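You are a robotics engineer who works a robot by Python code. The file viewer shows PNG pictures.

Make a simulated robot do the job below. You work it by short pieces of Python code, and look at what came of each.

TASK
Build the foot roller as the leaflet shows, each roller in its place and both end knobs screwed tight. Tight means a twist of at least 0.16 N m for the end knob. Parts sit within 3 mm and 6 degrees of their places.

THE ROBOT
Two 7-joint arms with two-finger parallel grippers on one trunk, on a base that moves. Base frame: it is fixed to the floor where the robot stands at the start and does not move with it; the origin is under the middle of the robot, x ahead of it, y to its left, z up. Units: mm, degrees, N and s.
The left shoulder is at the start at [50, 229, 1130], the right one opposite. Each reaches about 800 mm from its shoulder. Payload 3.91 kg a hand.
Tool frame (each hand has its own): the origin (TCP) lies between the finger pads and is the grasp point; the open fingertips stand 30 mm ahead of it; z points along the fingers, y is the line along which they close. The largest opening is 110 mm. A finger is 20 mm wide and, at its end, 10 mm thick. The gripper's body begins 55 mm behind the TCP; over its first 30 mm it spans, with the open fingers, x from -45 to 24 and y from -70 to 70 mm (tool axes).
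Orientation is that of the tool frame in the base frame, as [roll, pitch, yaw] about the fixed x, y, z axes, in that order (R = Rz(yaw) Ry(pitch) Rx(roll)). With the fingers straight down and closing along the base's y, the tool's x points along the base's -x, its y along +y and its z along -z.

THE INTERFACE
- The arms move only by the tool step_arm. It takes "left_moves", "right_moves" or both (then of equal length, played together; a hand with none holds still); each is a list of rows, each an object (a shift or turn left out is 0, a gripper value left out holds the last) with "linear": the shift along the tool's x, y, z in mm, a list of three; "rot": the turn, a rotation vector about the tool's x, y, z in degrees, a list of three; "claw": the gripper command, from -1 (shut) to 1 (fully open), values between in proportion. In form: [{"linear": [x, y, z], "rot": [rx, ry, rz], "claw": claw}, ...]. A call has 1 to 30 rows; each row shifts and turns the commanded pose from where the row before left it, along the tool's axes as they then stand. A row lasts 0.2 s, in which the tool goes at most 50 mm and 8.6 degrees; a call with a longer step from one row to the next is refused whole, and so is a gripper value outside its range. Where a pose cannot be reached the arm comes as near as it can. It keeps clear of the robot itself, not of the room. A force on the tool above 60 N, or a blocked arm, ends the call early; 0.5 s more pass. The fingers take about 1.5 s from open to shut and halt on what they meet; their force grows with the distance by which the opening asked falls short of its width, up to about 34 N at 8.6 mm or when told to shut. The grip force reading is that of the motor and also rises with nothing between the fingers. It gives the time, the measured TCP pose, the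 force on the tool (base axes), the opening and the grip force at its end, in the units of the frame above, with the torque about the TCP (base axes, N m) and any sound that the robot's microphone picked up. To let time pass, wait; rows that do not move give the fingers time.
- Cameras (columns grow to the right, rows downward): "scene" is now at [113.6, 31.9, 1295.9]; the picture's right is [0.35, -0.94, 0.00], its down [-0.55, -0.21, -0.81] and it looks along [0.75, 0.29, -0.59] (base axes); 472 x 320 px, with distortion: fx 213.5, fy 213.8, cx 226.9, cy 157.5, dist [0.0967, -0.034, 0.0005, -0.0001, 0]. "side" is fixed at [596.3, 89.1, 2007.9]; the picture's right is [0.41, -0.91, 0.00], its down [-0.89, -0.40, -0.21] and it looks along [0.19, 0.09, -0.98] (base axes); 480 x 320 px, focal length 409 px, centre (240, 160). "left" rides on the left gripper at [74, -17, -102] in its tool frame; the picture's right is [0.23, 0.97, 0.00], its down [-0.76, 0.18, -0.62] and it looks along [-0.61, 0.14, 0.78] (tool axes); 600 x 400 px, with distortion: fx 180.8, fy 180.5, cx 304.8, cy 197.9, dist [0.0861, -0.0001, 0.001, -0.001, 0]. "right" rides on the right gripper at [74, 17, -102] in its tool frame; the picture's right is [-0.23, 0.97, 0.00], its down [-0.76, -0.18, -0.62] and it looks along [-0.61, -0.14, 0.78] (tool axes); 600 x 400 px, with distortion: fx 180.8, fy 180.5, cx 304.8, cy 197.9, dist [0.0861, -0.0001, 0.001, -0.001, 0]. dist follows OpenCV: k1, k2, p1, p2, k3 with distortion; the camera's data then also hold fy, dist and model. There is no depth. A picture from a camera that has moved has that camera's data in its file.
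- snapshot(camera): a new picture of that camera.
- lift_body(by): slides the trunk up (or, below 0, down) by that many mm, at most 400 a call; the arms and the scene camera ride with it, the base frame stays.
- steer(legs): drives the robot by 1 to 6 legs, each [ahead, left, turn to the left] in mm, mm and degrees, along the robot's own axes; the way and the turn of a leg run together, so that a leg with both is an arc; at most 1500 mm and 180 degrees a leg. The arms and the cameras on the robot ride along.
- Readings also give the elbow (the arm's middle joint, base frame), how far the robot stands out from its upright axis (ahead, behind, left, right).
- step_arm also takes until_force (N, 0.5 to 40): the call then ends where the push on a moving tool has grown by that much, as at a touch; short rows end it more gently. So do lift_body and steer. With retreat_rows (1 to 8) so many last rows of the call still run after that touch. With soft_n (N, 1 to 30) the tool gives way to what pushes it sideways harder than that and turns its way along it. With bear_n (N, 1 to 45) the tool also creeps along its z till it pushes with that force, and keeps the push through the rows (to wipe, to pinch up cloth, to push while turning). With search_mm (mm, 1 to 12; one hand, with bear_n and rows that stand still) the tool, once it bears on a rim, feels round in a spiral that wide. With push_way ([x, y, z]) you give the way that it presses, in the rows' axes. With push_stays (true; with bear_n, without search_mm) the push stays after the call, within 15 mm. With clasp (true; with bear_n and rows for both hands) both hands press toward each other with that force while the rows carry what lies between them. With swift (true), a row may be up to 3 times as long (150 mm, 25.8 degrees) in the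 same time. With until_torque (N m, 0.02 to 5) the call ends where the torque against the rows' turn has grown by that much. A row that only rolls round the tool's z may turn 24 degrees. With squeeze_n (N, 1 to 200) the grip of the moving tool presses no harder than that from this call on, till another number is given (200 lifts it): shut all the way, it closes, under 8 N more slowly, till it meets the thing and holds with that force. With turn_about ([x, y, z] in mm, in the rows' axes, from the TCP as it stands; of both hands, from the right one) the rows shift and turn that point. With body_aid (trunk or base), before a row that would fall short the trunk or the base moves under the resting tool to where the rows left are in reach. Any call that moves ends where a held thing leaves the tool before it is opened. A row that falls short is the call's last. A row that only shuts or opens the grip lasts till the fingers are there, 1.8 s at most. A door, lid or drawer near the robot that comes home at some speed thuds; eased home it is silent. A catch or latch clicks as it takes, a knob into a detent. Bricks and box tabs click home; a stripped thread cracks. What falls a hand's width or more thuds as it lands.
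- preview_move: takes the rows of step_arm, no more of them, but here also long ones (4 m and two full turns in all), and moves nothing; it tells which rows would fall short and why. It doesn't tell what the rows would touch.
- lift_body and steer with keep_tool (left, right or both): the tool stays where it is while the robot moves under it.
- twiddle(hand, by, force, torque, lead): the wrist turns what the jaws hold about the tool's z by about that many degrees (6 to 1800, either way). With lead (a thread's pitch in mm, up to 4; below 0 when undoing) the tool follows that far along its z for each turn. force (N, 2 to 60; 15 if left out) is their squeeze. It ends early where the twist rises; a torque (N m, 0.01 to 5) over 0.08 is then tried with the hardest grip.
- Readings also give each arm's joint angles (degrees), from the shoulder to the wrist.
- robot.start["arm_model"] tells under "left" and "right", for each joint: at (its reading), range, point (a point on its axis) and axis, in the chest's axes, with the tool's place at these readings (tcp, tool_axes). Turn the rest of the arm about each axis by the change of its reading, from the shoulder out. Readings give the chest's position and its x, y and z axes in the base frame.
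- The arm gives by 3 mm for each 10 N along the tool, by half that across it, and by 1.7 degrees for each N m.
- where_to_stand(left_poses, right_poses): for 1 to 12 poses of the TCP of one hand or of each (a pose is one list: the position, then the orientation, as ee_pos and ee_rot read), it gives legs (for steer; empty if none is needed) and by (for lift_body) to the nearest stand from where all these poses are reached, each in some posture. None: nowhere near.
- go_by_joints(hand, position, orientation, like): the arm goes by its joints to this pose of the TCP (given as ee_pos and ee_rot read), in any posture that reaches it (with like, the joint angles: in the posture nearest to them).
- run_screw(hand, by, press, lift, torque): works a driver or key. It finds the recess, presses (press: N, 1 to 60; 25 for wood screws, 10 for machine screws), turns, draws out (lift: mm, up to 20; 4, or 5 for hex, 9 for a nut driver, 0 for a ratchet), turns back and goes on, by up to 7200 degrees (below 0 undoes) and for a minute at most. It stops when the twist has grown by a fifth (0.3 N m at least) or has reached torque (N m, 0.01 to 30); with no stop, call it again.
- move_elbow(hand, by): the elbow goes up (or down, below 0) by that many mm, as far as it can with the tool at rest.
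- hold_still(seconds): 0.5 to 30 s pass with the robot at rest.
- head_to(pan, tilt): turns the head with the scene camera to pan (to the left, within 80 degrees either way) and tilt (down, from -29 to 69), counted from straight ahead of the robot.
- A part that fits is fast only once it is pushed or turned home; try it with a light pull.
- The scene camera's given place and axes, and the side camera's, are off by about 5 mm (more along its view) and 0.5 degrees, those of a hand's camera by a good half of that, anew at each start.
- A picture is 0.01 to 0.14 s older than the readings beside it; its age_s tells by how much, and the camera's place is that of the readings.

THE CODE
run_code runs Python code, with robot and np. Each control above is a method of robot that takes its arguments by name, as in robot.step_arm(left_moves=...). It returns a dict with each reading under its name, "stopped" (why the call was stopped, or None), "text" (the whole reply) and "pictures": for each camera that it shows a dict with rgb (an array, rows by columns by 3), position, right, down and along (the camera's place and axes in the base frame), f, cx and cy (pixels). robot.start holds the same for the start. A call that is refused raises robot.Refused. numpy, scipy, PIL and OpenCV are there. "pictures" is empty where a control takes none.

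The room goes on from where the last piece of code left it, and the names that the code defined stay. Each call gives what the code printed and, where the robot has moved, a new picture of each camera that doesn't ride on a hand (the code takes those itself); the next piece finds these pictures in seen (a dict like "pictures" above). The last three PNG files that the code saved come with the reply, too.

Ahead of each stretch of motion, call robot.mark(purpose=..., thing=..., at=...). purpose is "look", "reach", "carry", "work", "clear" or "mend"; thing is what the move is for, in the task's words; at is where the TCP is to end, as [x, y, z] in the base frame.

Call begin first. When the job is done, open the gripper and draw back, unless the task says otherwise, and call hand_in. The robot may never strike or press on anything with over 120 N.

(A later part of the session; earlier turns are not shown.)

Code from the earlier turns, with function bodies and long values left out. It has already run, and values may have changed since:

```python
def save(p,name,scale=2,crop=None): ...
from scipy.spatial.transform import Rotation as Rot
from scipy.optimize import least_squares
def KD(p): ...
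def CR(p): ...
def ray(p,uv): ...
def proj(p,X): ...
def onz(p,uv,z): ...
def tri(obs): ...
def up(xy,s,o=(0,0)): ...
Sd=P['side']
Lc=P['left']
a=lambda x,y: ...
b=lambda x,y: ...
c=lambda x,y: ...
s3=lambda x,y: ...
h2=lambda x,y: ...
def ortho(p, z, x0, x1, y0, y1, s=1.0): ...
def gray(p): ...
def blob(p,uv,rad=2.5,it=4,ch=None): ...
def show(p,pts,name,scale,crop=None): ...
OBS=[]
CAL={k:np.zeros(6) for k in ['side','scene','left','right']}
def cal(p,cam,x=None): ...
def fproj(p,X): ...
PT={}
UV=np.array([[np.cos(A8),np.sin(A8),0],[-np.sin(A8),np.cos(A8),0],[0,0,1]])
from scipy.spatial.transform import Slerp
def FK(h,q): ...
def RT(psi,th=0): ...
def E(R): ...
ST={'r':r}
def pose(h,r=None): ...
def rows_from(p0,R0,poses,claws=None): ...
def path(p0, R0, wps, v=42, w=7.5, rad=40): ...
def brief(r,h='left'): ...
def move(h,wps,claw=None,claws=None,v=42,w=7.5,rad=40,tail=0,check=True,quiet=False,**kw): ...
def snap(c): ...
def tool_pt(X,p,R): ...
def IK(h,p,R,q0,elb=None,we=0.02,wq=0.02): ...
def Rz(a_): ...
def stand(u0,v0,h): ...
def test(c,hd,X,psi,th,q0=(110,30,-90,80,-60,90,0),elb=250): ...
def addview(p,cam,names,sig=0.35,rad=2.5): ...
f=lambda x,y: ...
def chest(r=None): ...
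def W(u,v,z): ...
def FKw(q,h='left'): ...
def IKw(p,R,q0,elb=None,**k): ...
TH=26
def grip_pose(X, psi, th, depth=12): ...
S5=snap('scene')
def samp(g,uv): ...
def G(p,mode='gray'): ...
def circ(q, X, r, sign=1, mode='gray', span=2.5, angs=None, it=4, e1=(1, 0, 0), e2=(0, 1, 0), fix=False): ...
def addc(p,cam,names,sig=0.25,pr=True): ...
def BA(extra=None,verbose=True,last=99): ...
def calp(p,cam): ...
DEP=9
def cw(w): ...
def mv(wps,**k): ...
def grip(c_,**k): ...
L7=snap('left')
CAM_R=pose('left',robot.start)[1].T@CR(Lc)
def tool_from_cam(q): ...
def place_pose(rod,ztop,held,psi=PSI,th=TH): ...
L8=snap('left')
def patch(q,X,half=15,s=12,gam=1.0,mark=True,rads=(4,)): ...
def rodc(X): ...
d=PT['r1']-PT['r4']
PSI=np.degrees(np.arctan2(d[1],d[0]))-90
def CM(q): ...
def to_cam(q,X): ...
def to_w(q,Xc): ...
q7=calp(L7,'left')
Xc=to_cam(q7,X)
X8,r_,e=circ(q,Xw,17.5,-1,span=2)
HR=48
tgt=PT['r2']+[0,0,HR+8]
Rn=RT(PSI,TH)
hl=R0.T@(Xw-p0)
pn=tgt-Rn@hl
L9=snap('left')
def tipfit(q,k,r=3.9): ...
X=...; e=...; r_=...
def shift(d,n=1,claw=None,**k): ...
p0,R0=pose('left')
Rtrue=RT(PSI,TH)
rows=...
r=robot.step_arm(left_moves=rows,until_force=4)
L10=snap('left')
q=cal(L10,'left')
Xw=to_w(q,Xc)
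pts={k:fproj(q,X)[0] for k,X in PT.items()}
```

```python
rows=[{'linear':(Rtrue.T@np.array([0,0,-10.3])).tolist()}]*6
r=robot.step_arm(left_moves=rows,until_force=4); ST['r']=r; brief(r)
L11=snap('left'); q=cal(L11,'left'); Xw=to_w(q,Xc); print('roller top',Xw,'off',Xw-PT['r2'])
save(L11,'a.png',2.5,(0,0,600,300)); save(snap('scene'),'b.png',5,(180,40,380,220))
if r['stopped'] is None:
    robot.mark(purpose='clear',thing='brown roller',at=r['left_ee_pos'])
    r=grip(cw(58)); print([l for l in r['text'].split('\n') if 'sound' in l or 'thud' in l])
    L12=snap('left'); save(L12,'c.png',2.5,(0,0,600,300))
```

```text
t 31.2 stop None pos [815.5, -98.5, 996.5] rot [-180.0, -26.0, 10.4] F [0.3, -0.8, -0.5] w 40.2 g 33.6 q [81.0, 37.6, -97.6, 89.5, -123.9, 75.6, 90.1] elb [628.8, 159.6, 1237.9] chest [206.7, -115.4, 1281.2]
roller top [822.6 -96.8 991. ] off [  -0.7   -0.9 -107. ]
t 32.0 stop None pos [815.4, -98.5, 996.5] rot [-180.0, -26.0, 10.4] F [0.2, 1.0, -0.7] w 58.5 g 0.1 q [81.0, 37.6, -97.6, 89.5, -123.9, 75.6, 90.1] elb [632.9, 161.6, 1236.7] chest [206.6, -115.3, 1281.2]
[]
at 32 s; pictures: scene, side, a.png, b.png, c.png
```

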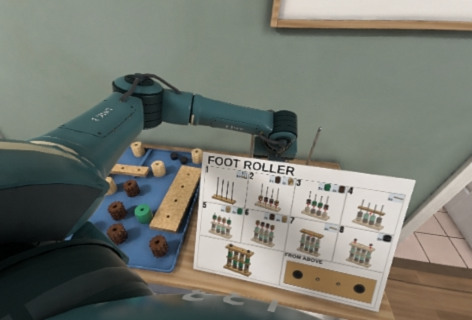

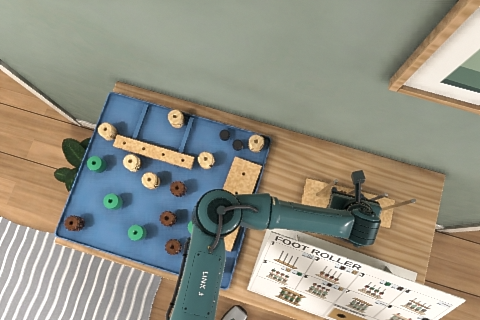

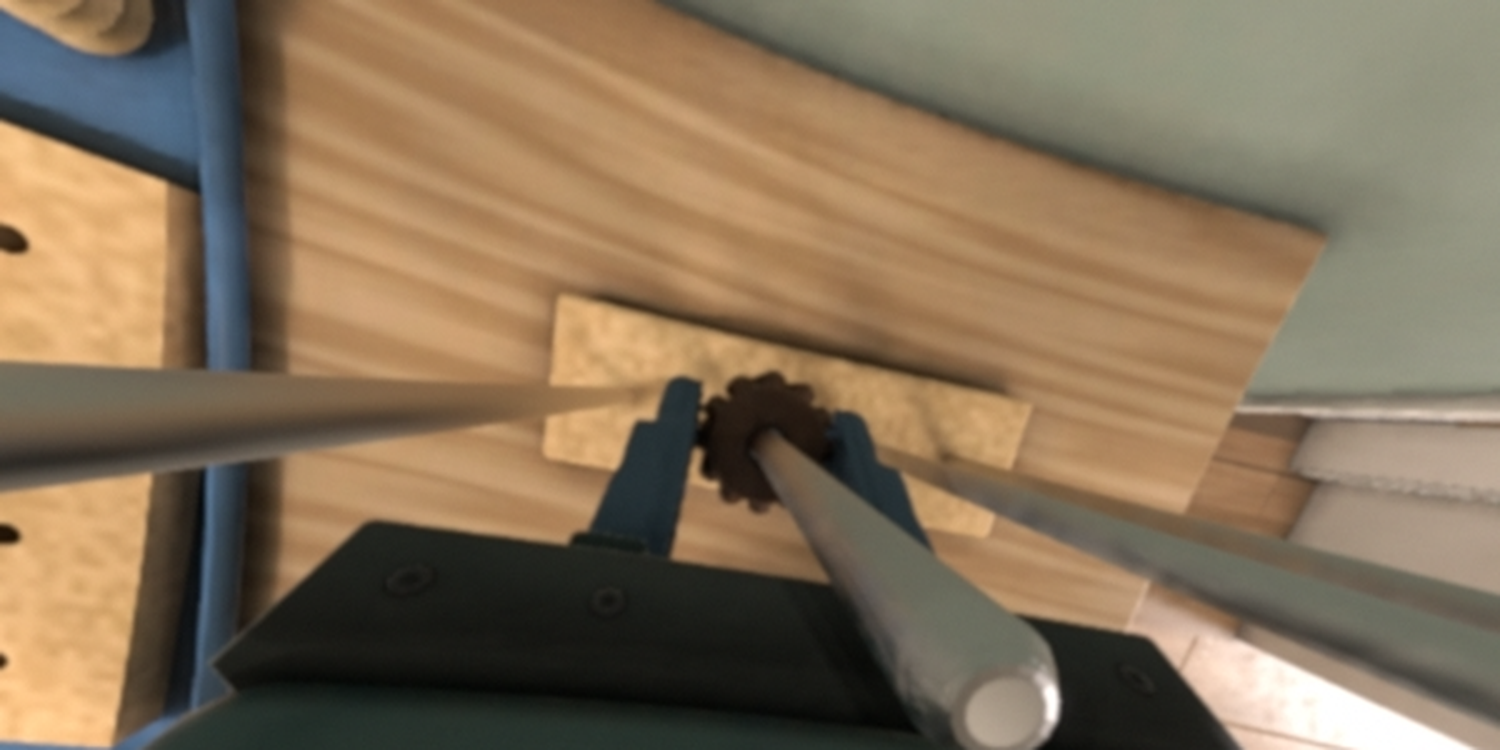

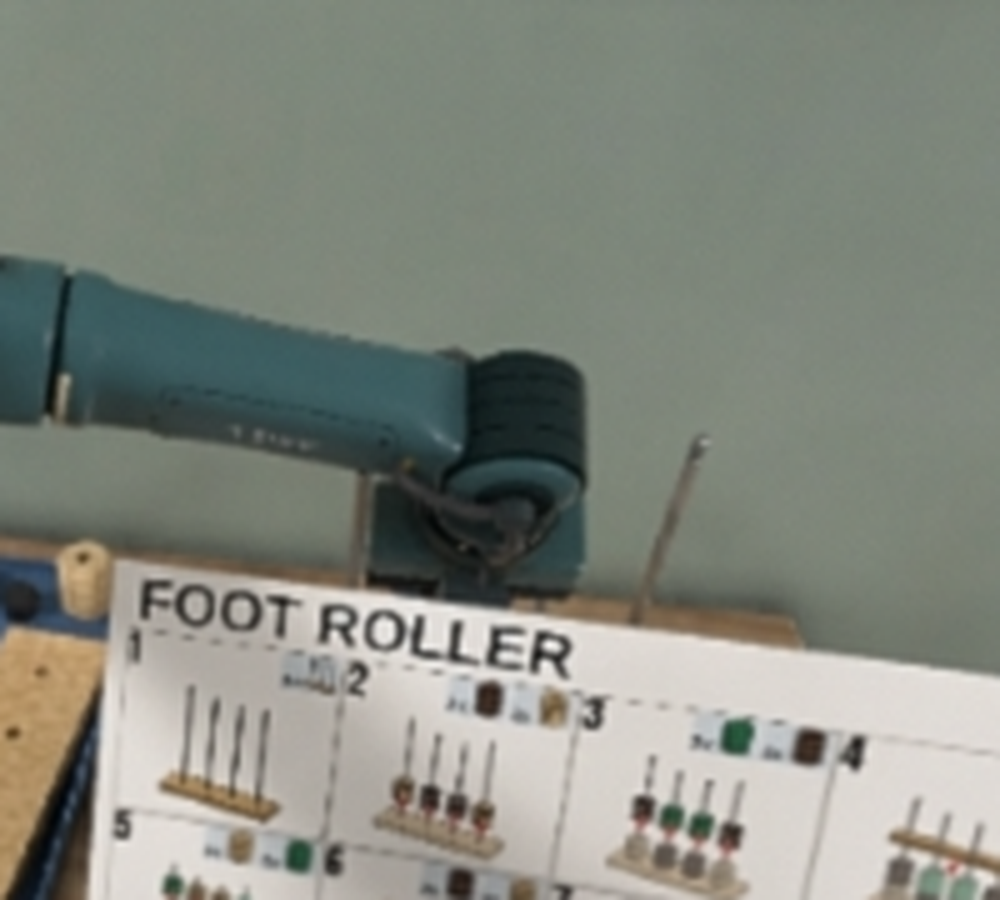

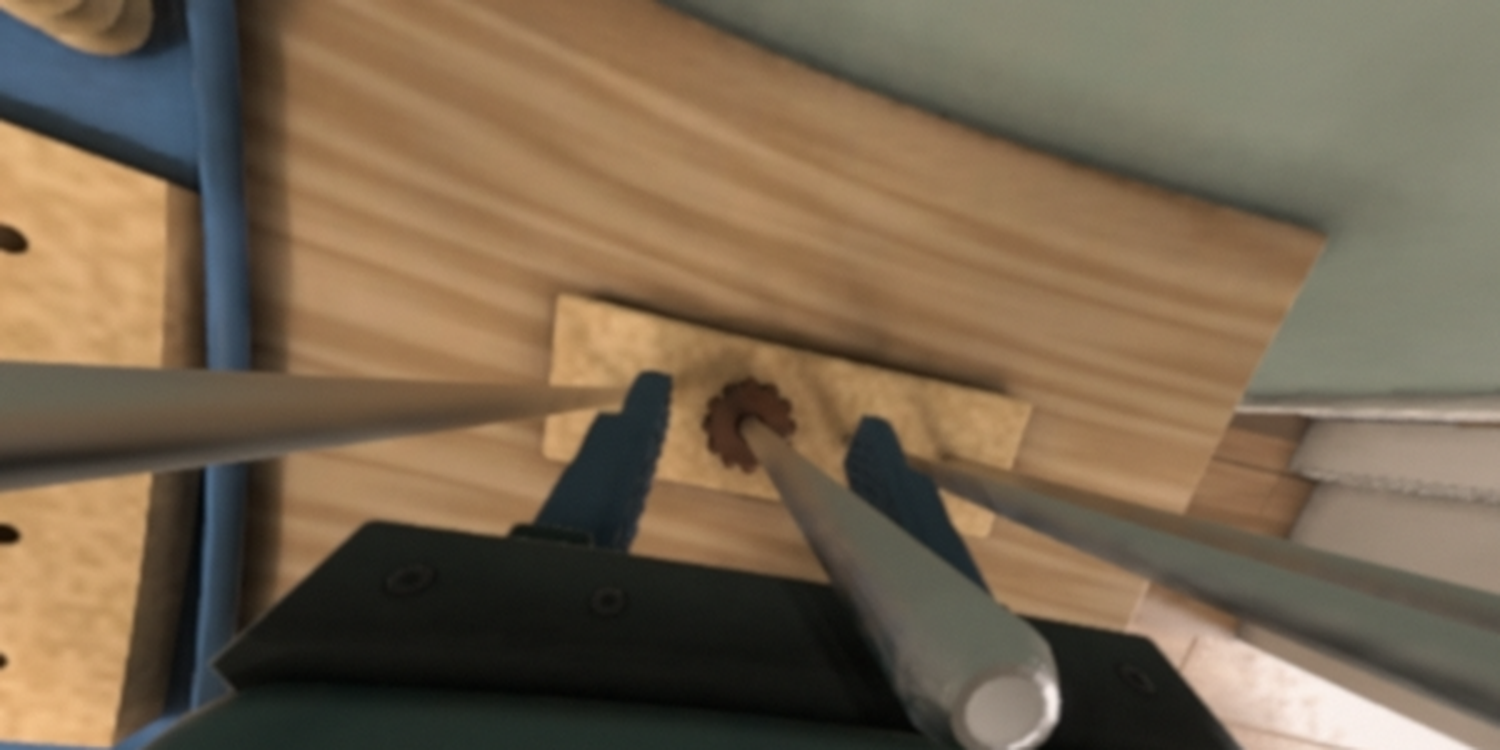

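```python
NAME={'B':'brown roller','G':'green roller','T':'tan roller'}
def sounds(r): 
    s=[l for l in r['text'].split('\n') if any(w in l.lower() for w in('sound','thud','click','crack','micro'))]
    if s: print('SOUND',s)
def run(poses,claws=None,extra=(),check=True,h='left',**k):
    p0,R0=pose(h); rows=rows_from(p0,R0,poses,claws)+list(extra); assert len(rows)<=30,len(rows)
    if check:
        pv=robot.preview_move(**{h+'_moves':rows})
        if 'every row is in reach' not in pv['text']: raise RuntimeError(pv['text'])
    r=robot.step_arm(**{h+'_moves':rows},**k); ST['r']=r; brief(r,h); sounds(r); return r
def leave_wps():
    p0,R0=pose('left'); u=UV@p0
    if u[1]>-100: return []
    return [(W(u[0]-32,u[1],max(1168,u[2]+30)),R0)]
def plan_pick(n,psi,th=TH,lead=None):
    p0,R0=pose('left'); pg,Rg=grip_pose(PT[n],psi,th,DEP); wps=leave_wps() if lead is None else list(lead)
    ug=UV@pg
    if wps:
        z=wps[-1][0][2]; u=(UV@wps[-1][0])[0]
        vv=min(20,ug[1]-25) if ug[1]<200 else 40
        Rm=Slerp([0,1],Rot.from_matrix([R0,Rg]))([0.35]).as_matrix()[0]
        wps.append((W(u*0.75+0.25*max(ug[0],650),vv,z),Rm))
    wps+=[(pg+[0,0,85],Rg),(pg,Rg)]
    return path(p0,R0,wps,v=46,w=8,rad=55),pg,Rg
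def measure(n,p_=None,guess=None):
    p_=p_ or snap('left'); q=cal(p_,'left'); z=PT[n][2]
    X=onz(q,guess or (306.5,177),z); best=None
    for dx in (-2,0,2):
        for r0,mode in ((6.4,'r' if n[0]!='G' else 'g'),):
            Xn,r_,e=circ(q,X+[dx,0,0],r0,mode=mode,span=1.6,fix=True)
            if best is None or e<best[2]: best=(Xn,r_,e)
    Xn=best[0]; p,R=pose('left')
    HELD.update(n=n,Xc=to_cam(q,Xn),pic=p_,up=CM(q).T@np.array([0,0,1.]))
    print('held',n,'res',round(best[2],2),'px',fproj(q,Xn)[0],'tool',tool_pt(Xn,p,R),'vs map',Xn-PT[n])
    return patch(q,Xn,30,8,0.6,rads=(6.4,21))
HELD={}
def pick(n,psi,th=TH,op=62,lead=None):
    ps,pg,Rg=plan_pick(n,psi,th,lead)
    robot.mark(purpose='reach',thing=NAME[n[0]],at=pg.tolist())
    cl=[cw(op) if i>=6 else None for i in range(len(ps))]
    r=run(ps,cl,extra=[{},{'claw':-1}]); print('   err',pose('left')[0]-pg)
    assert r['stopped'] is None and 37<r['left_width']<44
    return measure(n)
im=pick('B5',3)
save(im,'a.png',1); save(HELD['pic'],'b.png',2)
```

```text
t 36.9 stop None pos [660.8, 319.4, 916.7] rot [179.9, -26.2, 2.9] F [0.0, 0.5, 0.2] w 40.4 g 33.9 q [88.4, 108.9, -128.2, 108.1, -126.5, 30.6, 43.9] elb [351.8, 393.4, 1276.5] chest [208.3, -114.8, 1283.1]
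   err [1.5 0.8 0.1]
held B5 res 0.1 px [307.  178.7] tool [ 4.1 -0.5  8.1] vs map [1.7 1.3 0. ]
at 37 s; pictures: scene, side, a.png, b.png
```

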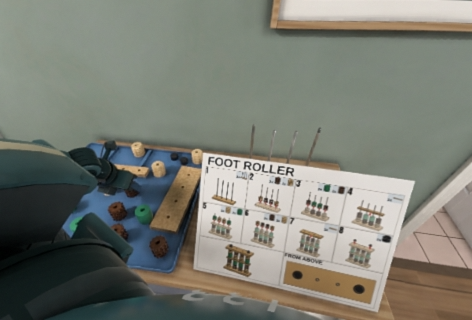

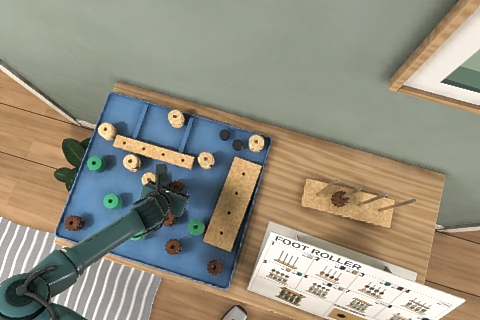

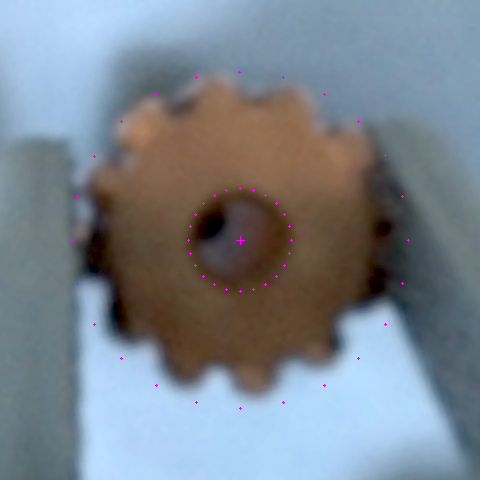

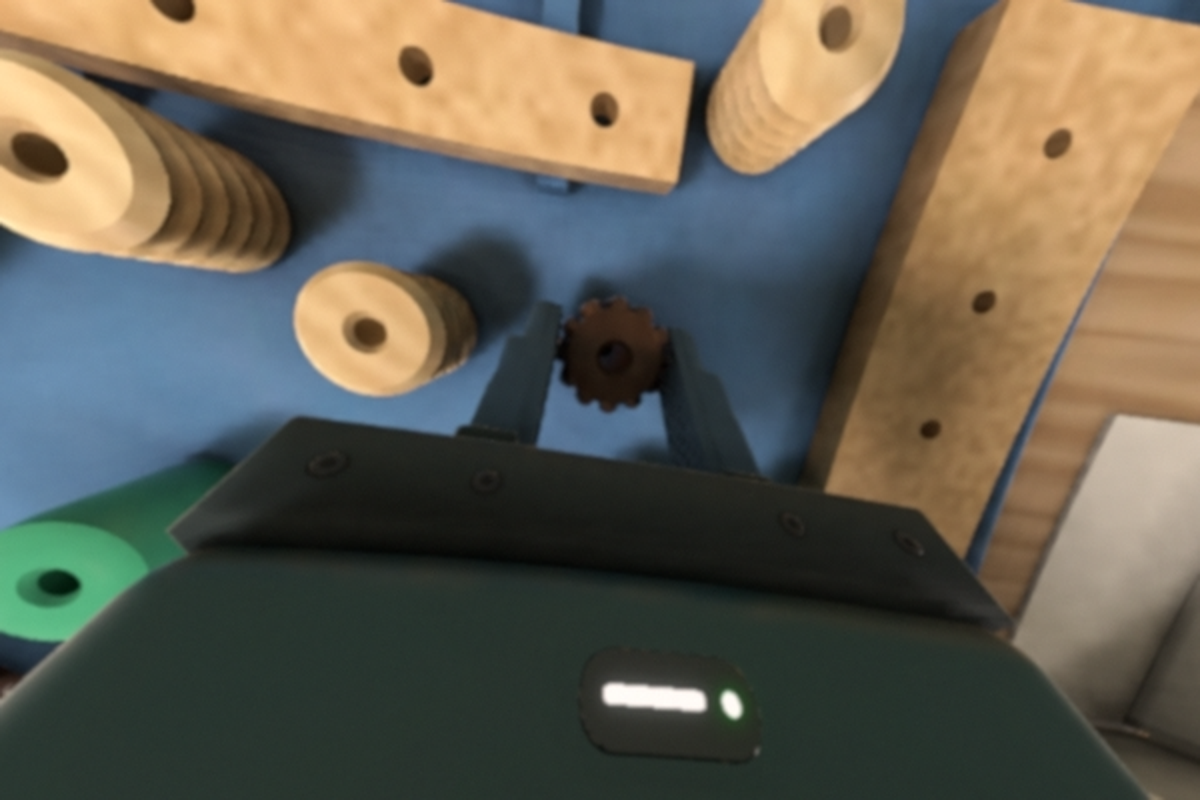

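```python
RODS=('r1','r2','r3','r4')
def locate(p_,k,use_plate=True,pr=True):
    q=cal(p_,'left'); ob=[]
    i=RODS.index(k)
    for j,kk in enumerate(RODS):
        if j in (i,i+1): continue
        uv=fproj(q,PT[kk])[0]
        if not(15<uv[0]<585): continue
        X,r_,e=tipfit(q,kk)
        if pr: print('  ',kk,(X-PT[kk])[:2],round(e,2),end=';')
        if e<0.45 and np.linalg.norm(X-PT[kk])<2.6: ob.append((PT[kk],fproj(q,X)[0],0.35+e*1.5))
    if use_plate:
        for kk in ('p1','p2','p3','p4'):
            uv=fproj(q,PT[kk])[0]
            if not(10<uv[0]<590 and 8<uv[1]<205): continue
            X,r_,e=circ(q,PT[kk],4.2)
            if pr: print('  ',kk,(X-PT[kk])[:2],round(e,2),end=';')
            if e<0.35 and np.linalg.norm(X-PT[kk])<4: ob.append((PT[kk],fproj(q,X)[0],0.35))
    if not ob: return q
    XX=np.array([o[0] for o in ob]); uv=np.array([o[1] for o in ob]); sg=np.array([o[2] for o in ob])[:,None]
    s=least_squares(lambda e:np.r_[((fproj(cal(p_,'left',CAL['left']+e),XX)-uv)/sg).ravel(),e/[.9,.9,.9,.15,.15,.15]],np.zeros(6),loss='soft_l1',f_scale=1.5)
    if pr: print('\n   fix',np.round(s.x,2).tolist())
    return cal(p_,'left',CAL['left']+s.x)
def carry(k,psi=None,th=TH,gap=8):
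    psi=PSI if psi is None else psi
    p0,R0=pose('left'); q=cal(HELD['pic'],'left'); hl=R0.T@(to_w(q,HELD['Xc'])-p0)
    Rn=RT(psi,th); pn=PT[k]+[0,0,HR+gap]-Rn@hl; u0=UV@p0; un=UV@pn
    Rm=Slerp([0,1],Rot.from_matrix([R0,Rn]))([0.65]).as_matrix()[0]
    wps=[(p0+[0,0,95],R0),(W(np.clip(0.35*u0[0]+0.65*770,735,800),min(10,u0[1]-40),1190),Rm),(pn+W(-8,10,max(24,1188-pn[2])),Rn),(pn,Rn)]
    robot.mark(purpose='carry',thing=NAME[HELD['n'][0]],at=pn.tolist())
    r=run(path(p0,R0,wps,v=46,w=8,rad=70)); assert r['stopped'] is None and r['left_width']>37
    return look(k)
def look(k):
    p_=snap('left'); q=locate(p_,k); Xw=to_w(q,HELD['Xc']); upv=CM(q)@HELD['up']; Xb=Xw-HR*upv
    HELD.update(off=Xb-PT[k],top=Xw,q=q,rod=k)
    print('bottom - tip',HELD['off'],'lean',np.round(np.degrees(upv[:2]),2).tolist())
    pts={kk:fproj(q,PT[kk])[0] for kk in RODS}; pts['h']=fproj(q,Xw)[0]
    show(p_,pts,'h.png',4,(130,100,490,250))
carry('r3')
```

```text
t 40.6 stop None pos [827.4, -154.2, 1157.6] rot [179.9, -26.0, 10.1] F [-0.4, 1.8, -1.6] w 40.4 g 34.1 q [94.8, 28.8, -88.8, 82.0, -112.1, 90.8, 82.4] elb [640.6, 113.4, 1305.0] chest [206.8, -115.1, 1281.9]
   r1 [0.5 0.6] 0.21;   r2 [0.6 0.9] 0.05;   p2 [0.1 1.3] 0.11;   p3 [0.2 1.2] 0.06;   p4 [0.5 1.1] 0.1;
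   fix [0.31, 0.63, 0.09, -0.02, 0.07, 0.02]
bottom - tip [1.3 0.1 8.7] lean [0.32, -0.05]
at 41 s; pictures: scene, side, h.png
```

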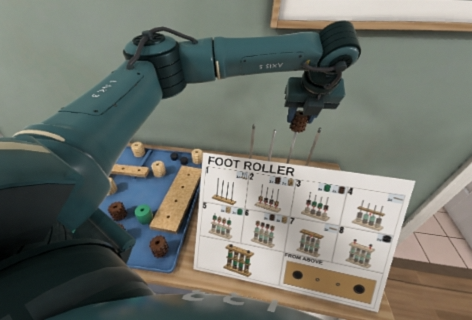

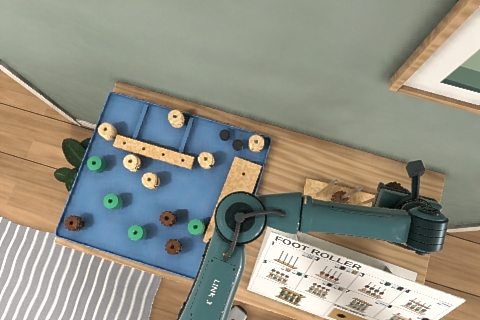

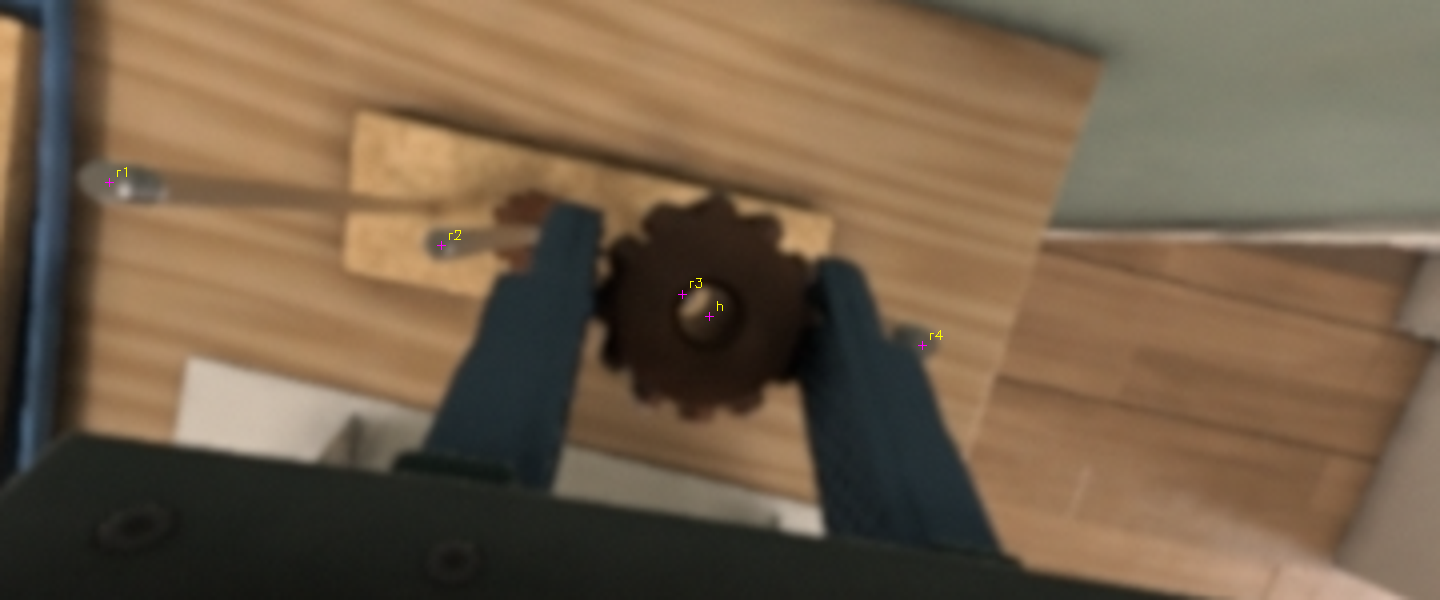

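```python
def insert(ztop,op=58,step=16,th=TH,psi=None,guard=4):
    Rt=RT(PSI if psi is None else psi,th); off=HELD['off']; L=lambda d:{'linear':(Rt.T@np.array(d,float)).tolist()}
    assert np.hypot(*off[:2])<5
    first=off[2]+13
    rows=[L([-off[0],-off[1],-3])]+[L([0,0,-(first-3)/4])]*4
    r=robot.step_arm(left_moves=rows,until_force=guard); ST['r']=r; brief(r); sounds(r)
    if r['stopped']: raise RuntimeError('stopped '+str(r['stopped']))
    rest=HELD['top'][2]-first-ztop; n=int(np.ceil(rest/step))+1; wt=np.ones(n); wt[0]=.6; wt[-1]=.5
    rows=[L([0,0,-rest*x/wt.sum()]) for x in wt]+[{'claw':cw(op)}]
    pv=robot.preview_move(left_moves=rows); assert 'every row is in reach' in pv['text'],pv['text']
    r=robot.step_arm(left_moves=rows); ST['r']=r; brief(r); sounds(r)
    robot.mark(purpose='clear',thing=NAME[HELD['n'][0]],at=r['left_ee_pos'])
    p_=snap('left'); save(p_,'i.png',2,(0,0,600,300)); return p_
insert(989);
```

```text
t 42.1 stop None pos [826.3, -154.4, 1138.1] rot [179.9, -26.0, 10.1] F [0.9, 0.4, 0.2] w 40.4 g 33.8 q [92.8, 29.2, -89.6, 82.9, -113.6, 89.1, 83.5] elb [639.3, 113.4, 1295.2] chest [206.7, -115.2, 1281.9]
t 44.8 stop None pos [824.4, -155.2, 994.1] rot [180.0, -25.7, 10.1] F [0.3, 0.6, -0.6] w 58.1 g 0.1 q [79.1, 27.4, -95.0, 78.9, -124.0, 76.4, 88.7] elb [634.7, 105.4, 1227.5] chest [206.7, -115.2, 1281.9]
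at 45 s; pictures: scene, side, i.png
```

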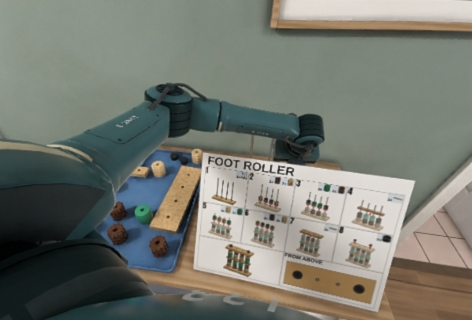

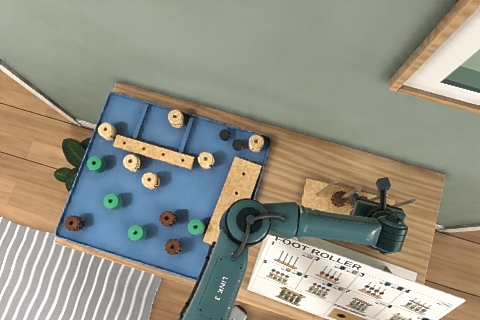

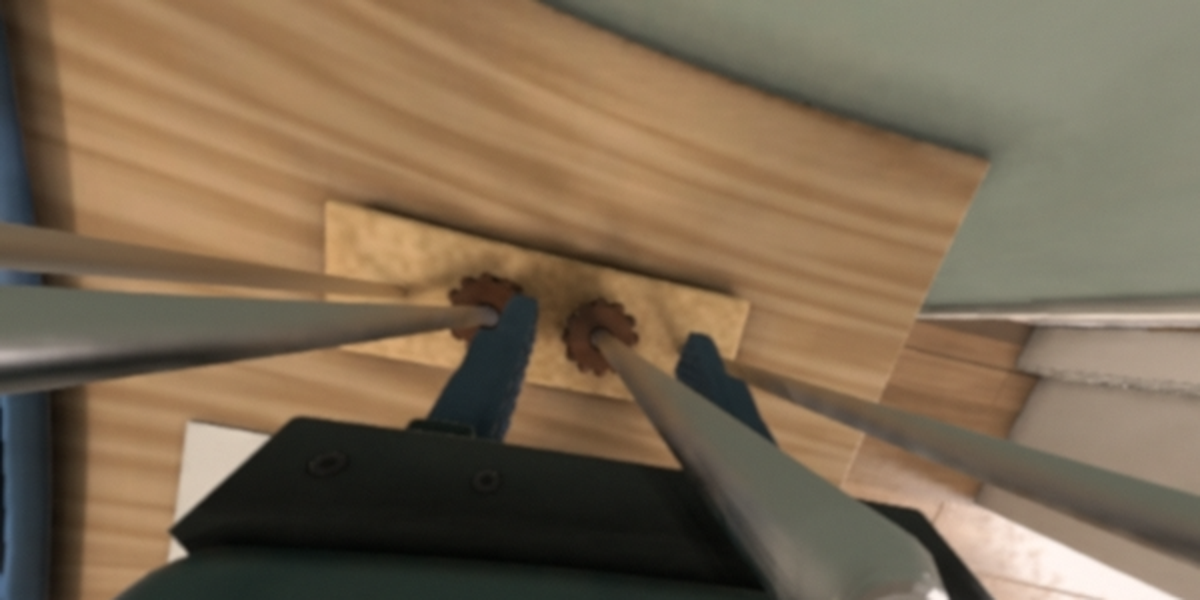

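```python
save(pick('T1',12,op=59),'a.png',1); save(HELD['pic'],'b.png',2,(0,0,600,300))
```

```text
t 49.8 stop None pos [868.3, 175.4, 917.2] rot [-179.9, -25.9, 11.9] F [-0.2, -0.5, -0.4] w 40.6 g 33.6 q [69.6, 64.6, -98.4, 77.5, -119.2, 46.4, 61.8] elb [560.0, 291.6, 1230.8] chest [207.1, -116.3, 1285.0]
   err [1.4 1.9 0.5]
held T1 res 0.13 px [306.5 180.7] tool [ 2.1 -1.6  7.5] vs map [-0.7  3.1  0. ]
at 50 s; pictures: scene, side, a.png, b.png
```

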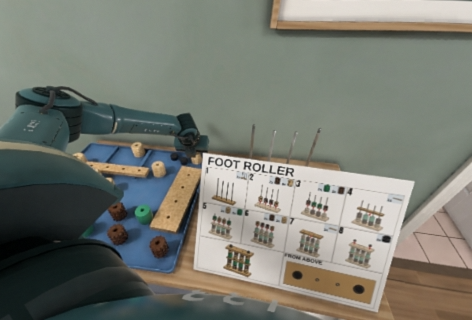

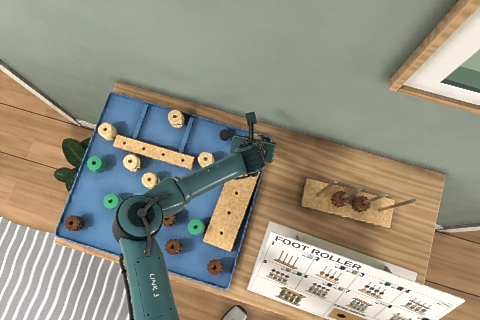

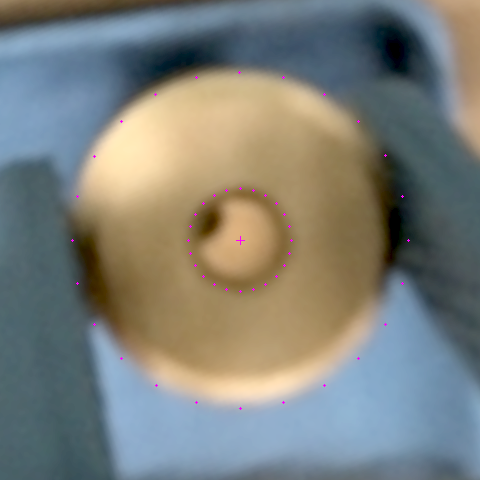

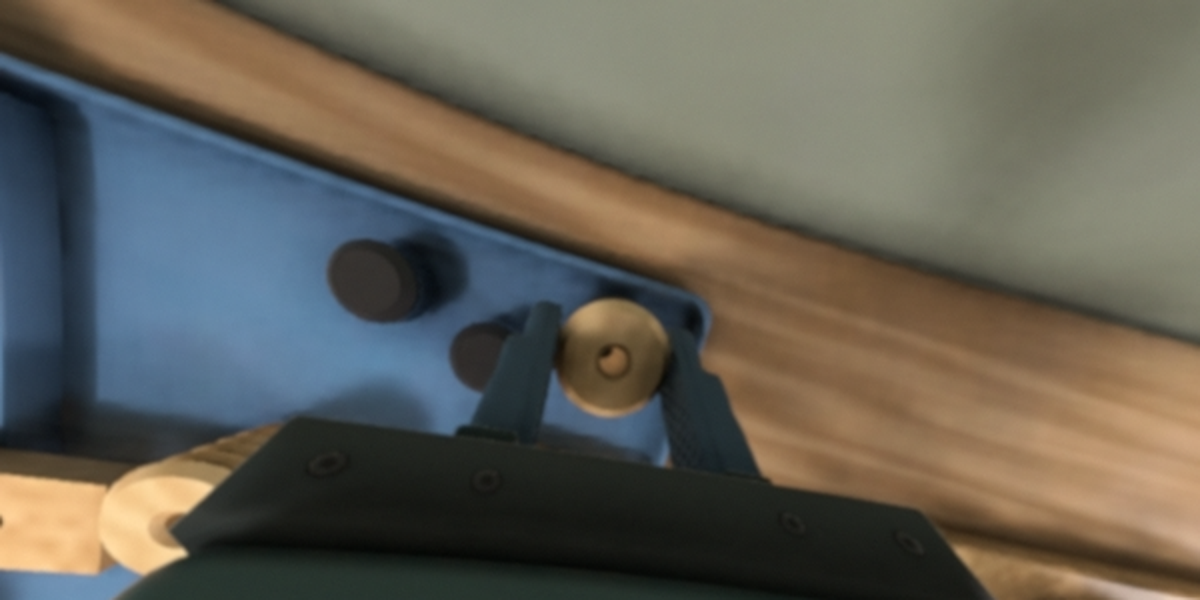

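```python
MT=np.array([72.8,-17.5,-102.1]); MR=Rot.from_rotvec(np.radians([-0.07,-0.1,0.02])).as_matrix()@CAM_R
def toolcam():
    q=dict(Lc); q['position']=MT; q['right'],q['down'],q['along']=MR.T; return cal(q,'left')
tc=toolcam()
edge=np.array([onz(tc,h2(x,y),-55) for x,y in [(300,418),(540,447),(680,467),(900,501)]]); print(edge)
def clearance(Xc_,upc):
    X=to_w(tc,Xc_); u=CM(tc)@upc; Y=X+u*(-55-X[2])/u[2]; return X,(Y[0]-edge[1:3,0].mean())*np.cos(np.radians(TH))-4
print(clearance(Xc,CM(q7).T@[0,0,1.]),clearance(HELD['Xc'],HELD['up']))
carry('r4')
```

```text
[[ 21.4 -55.2 -55. ]
 [ 22.4 -18.6 -55. ]
 [ 22.7   7.4 -55. ]
 [ 23.5  51.3 -55. ]]
(array([4., 0., 9.]), np.float64(7.327748129768533)) (array([ 3.5, -0.1,  6.9]), np.float64(6.045547806080224))
t 53.3 stop None pos [837.0, -212.9, 1174.1] rot [180.0, -26.2, 10.0] F [-0.7, 0.0, -0.1] w 40.6 g 33.8 q [95.8, 17.0, -87.8, 68.0, -112.2, 91.2, 79.7] elb [639.0, 49.7, 1312.8] chest [206.1, -115.0, 1282.4]
   r1 [-1.2  0.2] 0.21;   r2 [-0.5 -0.5] 0.14;   r3 [-0.3 -0.3] 0.09;   p1 [-1.  -1.5] 0.1;   p2 [-1.1 -1.5] 0.12;   p3 [-1.2 -1.6] 0.08;   p4 [-1.2 -1.7] 0.09;
   fix [0.21, -0.23, 0.49, 0.11, -0.15, 0.07]
bottom - tip [-0.5 -2.1  8.5] lean [-0.19, 0.09]
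at 53 s; pictures: scene, side, h.png
```

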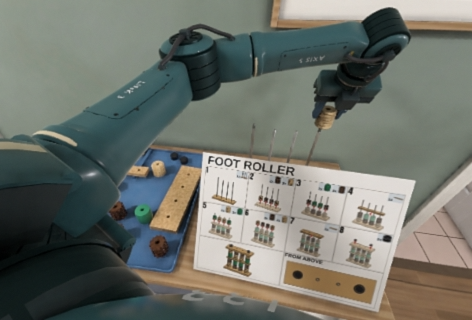

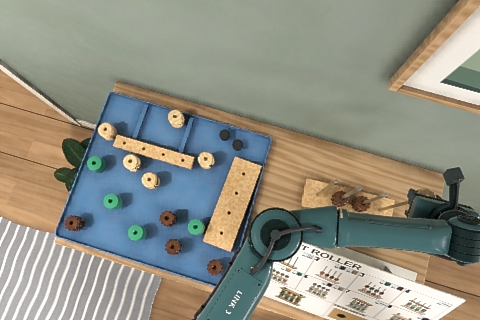

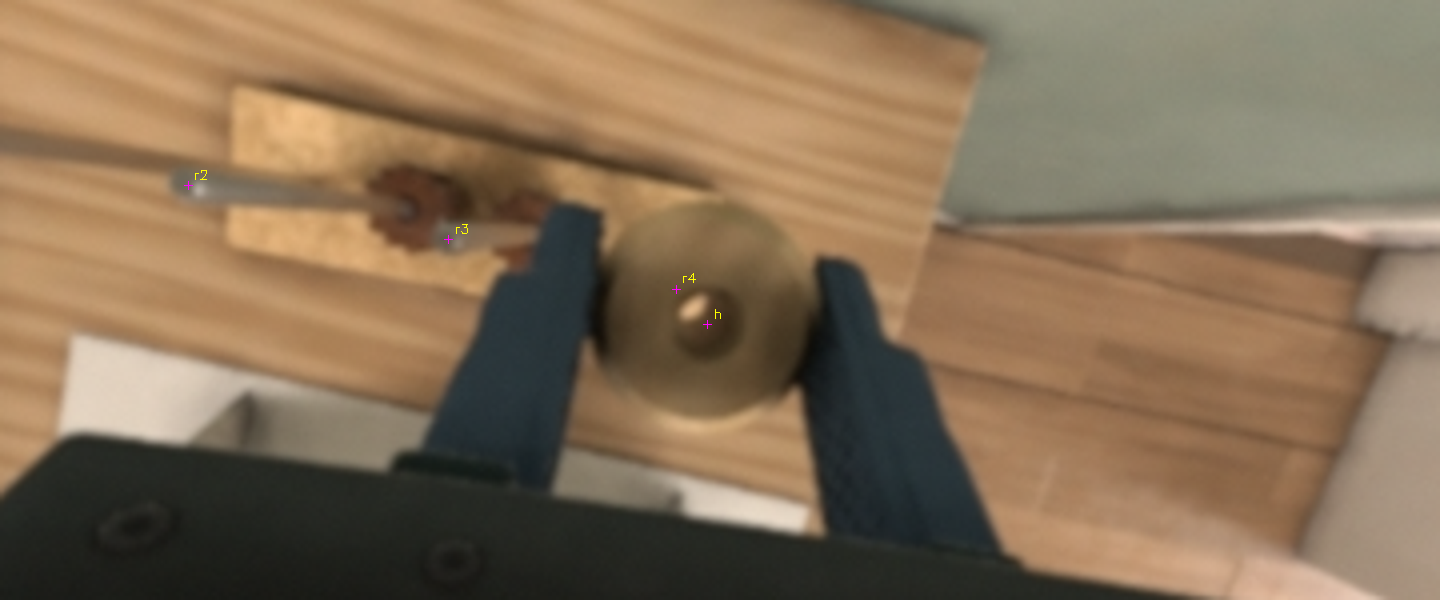

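```python
insert(1004)
save(pick('T5',28,op=62),'a.png',1); save(HELD['pic'],'b.png',2,(0,0,600,300)); print(clearance(HELD['Xc'],HELD['up']))
```

```text
t 54.7 stop None pos [839.1, -211.3, 1151.0] rot [-179.9, -26.2, 10.0] F [0.3, 0.5, -0.1] w 40.6 g 33.9 q [93.8, 17.6, -88.7, 68.8, -113.4, 89.4, 80.5] elb [641.5, 52.1, 1303.4] chest [206.0, -115.3, 1282.4]
t 57.3 stop None pos [839.0, -212.4, 1009.0] rot [180.0, -26.1, 10.0] F [0.3, 0.2, 0.2] w 57.4 g 0.1 q [81.6, 16.1, -95.6, 65.2, -120.6, 76.0, 85.6] elb [637.5, 42.3, 1236.0] chest [205.8, -115.4, 1282.2]
SOUND ['heard: thud']
t 63.2 stop None pos [837.0, 411.9, 916.7] rot [-179.9, -26.4, 28.0] F [-0.3, -0.8, -0.1] w 40.2 g 33.8 q [67.7, 76.4, -105.2, 56.8, -91.4, 33.7, 37.5] elb [510.7, 336.2, 1245.3] chest [207.1, -115.3, 1284.8]
   err [-2.6  1.4  0.1]
held T5 res 0.14 px [307.4 177.5] tool [ 5.3 -0.1  8.7] vs map [-1.2  2.3  0. ]
(array([ 6.1, -0.1,  6.9]), np.float64(8.854309370973521))
at 63 s; pictures: scene, side, i.png, a.png, b.png
```

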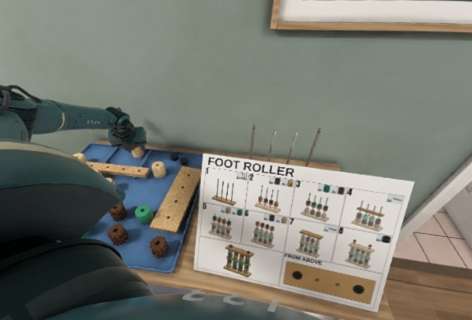

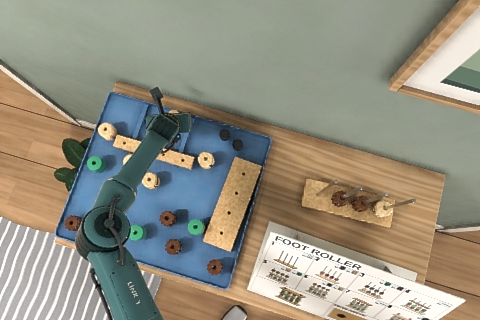

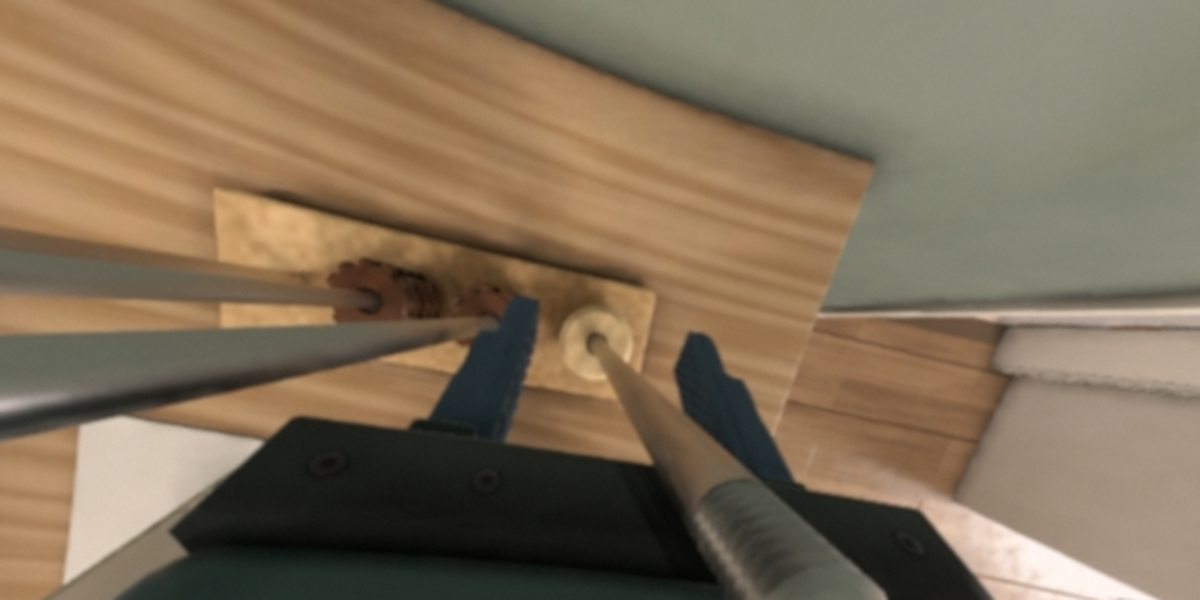

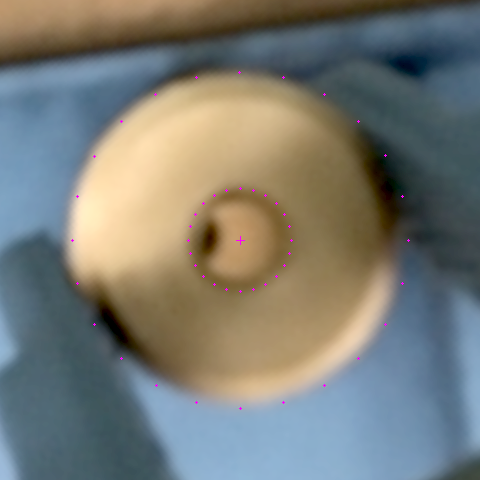

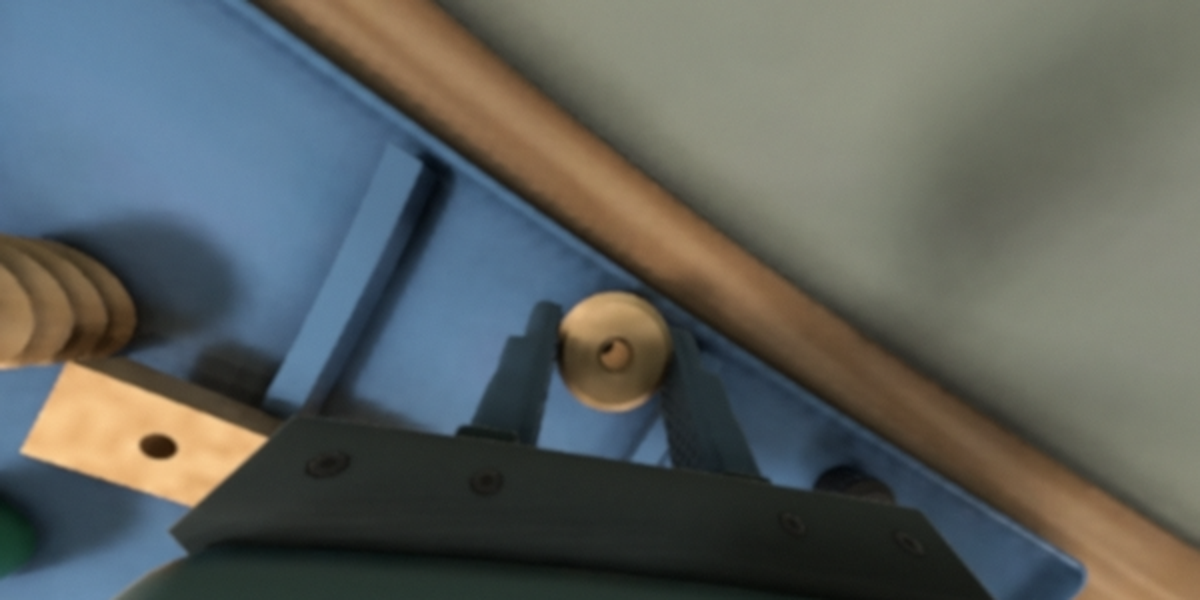

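```python
p5,R5=np.array([687.8,248.4,1032.7]),Rot.from_euler('xyz',[-179.8,-25.8,-5.2],degrees=True).as_matrix()
X,e=tri([(calp(S5,'scene'),s3(381,319)),(cal(Sd,'side'),s3(568,480))]); print('camera cube centre in tool',tool_pt(X,p5,R5),e)
Xt=to_w(tc,HELD['Xc']); upt=CM(tc)@HELD['up']; print('height of optical centre over roller top',(tc['position']-Xt)@upt,'cube',(tool_pt(X,p5,R5)-Xt)@upt)
carry('r1')
```

```text
camera cube centre in tool [  81.   -21.5 -114.6] [1.1, 1.1]
height of optical centre over roller top 124.42981025328352 cube 142.16177314016318
t 67.4 stop None pos [808.6, -37.4, 1174.7] rot [179.6, -25.9, 10.6] F [0.4, -0.6, -1.0] w 40.2 g 34.0 q [97.5, 50.1, -88.0, 100.5, -109.4, 92.1, 79.3] elb [610.3, 220.9, 1309.9] chest [206.1, -114.7, 1281.5]
   r3 [0.3 2.2] 0.17;   r4 [0.2 1.2] 0.19;   p2 [-1.8  2. ] 0.08;   p3 [-2.1  2. ] 0.06;   p4 [-2.  2.] 0.17;
   fix [0.74, 0.16, 0.4, 0.05, 0.13, 0.2]
bottom - tip [ 0.8  2.9 11.7] lean [0.35, 0.44]
at 67 s; pictures: scene, side, h.png
```

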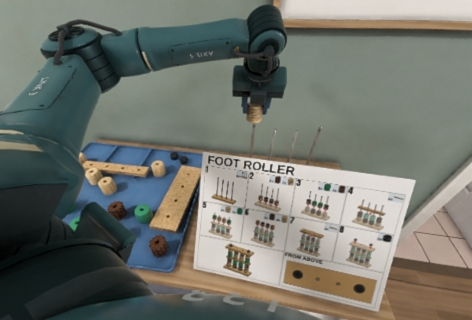

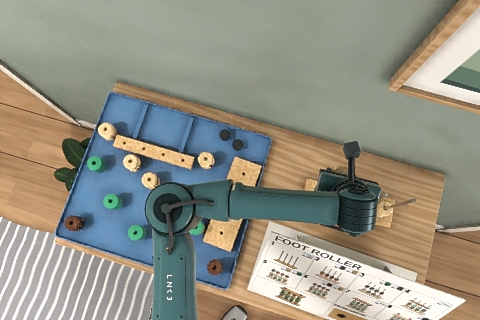

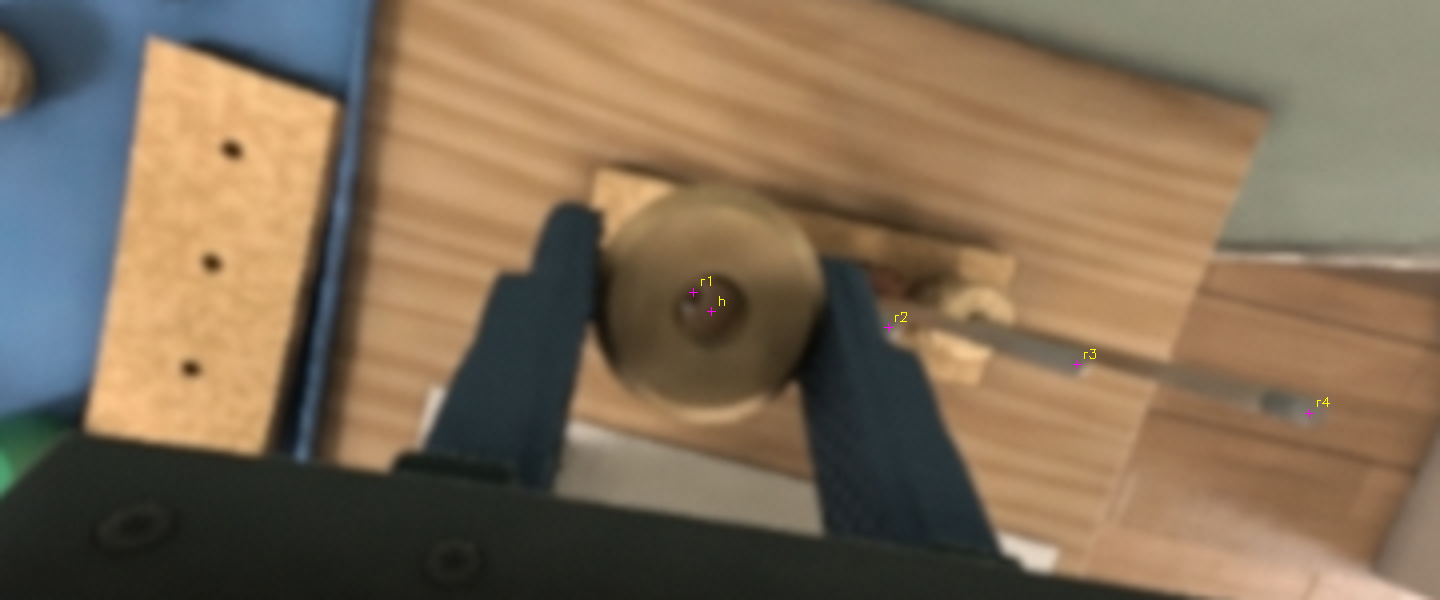

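```python
insert(995)
for n,psi in (('B3',-15),('B3',-30),('B6',20),('G3',5),('G4',25)):
    ps,pg,Rg=plan_pick(n,psi); p0,R0=pose('left'); print(n,psi,len(ps),robot.preview_move(left_moves=rows_from(p0,R0,ps))['text'])
```

```text
t 68.9 stop None pos [805.8, -42.7, 1150.9] rot [179.9, -25.9, 10.7] F [-1.6, 2.6, -0.4] w 40.2 g 33.8 q [94.9, 49.7, -89.0, 101.0, -111.6, 90.0, 81.0] elb [610.5, 218.2, 1299.3] chest [205.9, -114.6, 1281.5]
t 71.7 stop None pos [806.4, -43.2, 997.6] rot [-179.9, -26.0, 9.9] F [0.6, 0.2, -0.6] w 58.2 g 0.1 q [79.7, 47.9, -96.6, 97.7, -125.6, 74.4, 87.9] elb [612.3, 213.0, 1238.9] chest [206.0, -114.7, 1281.7]
B3 -15 17 every row is in reach
B3 -30 17 every row is in reach
B6 20 22 every row is in reach
G3 5 19 every row is in reach
G4 25 21 every row is in reach
at 72 s; pictures: scene, side, i.png
```

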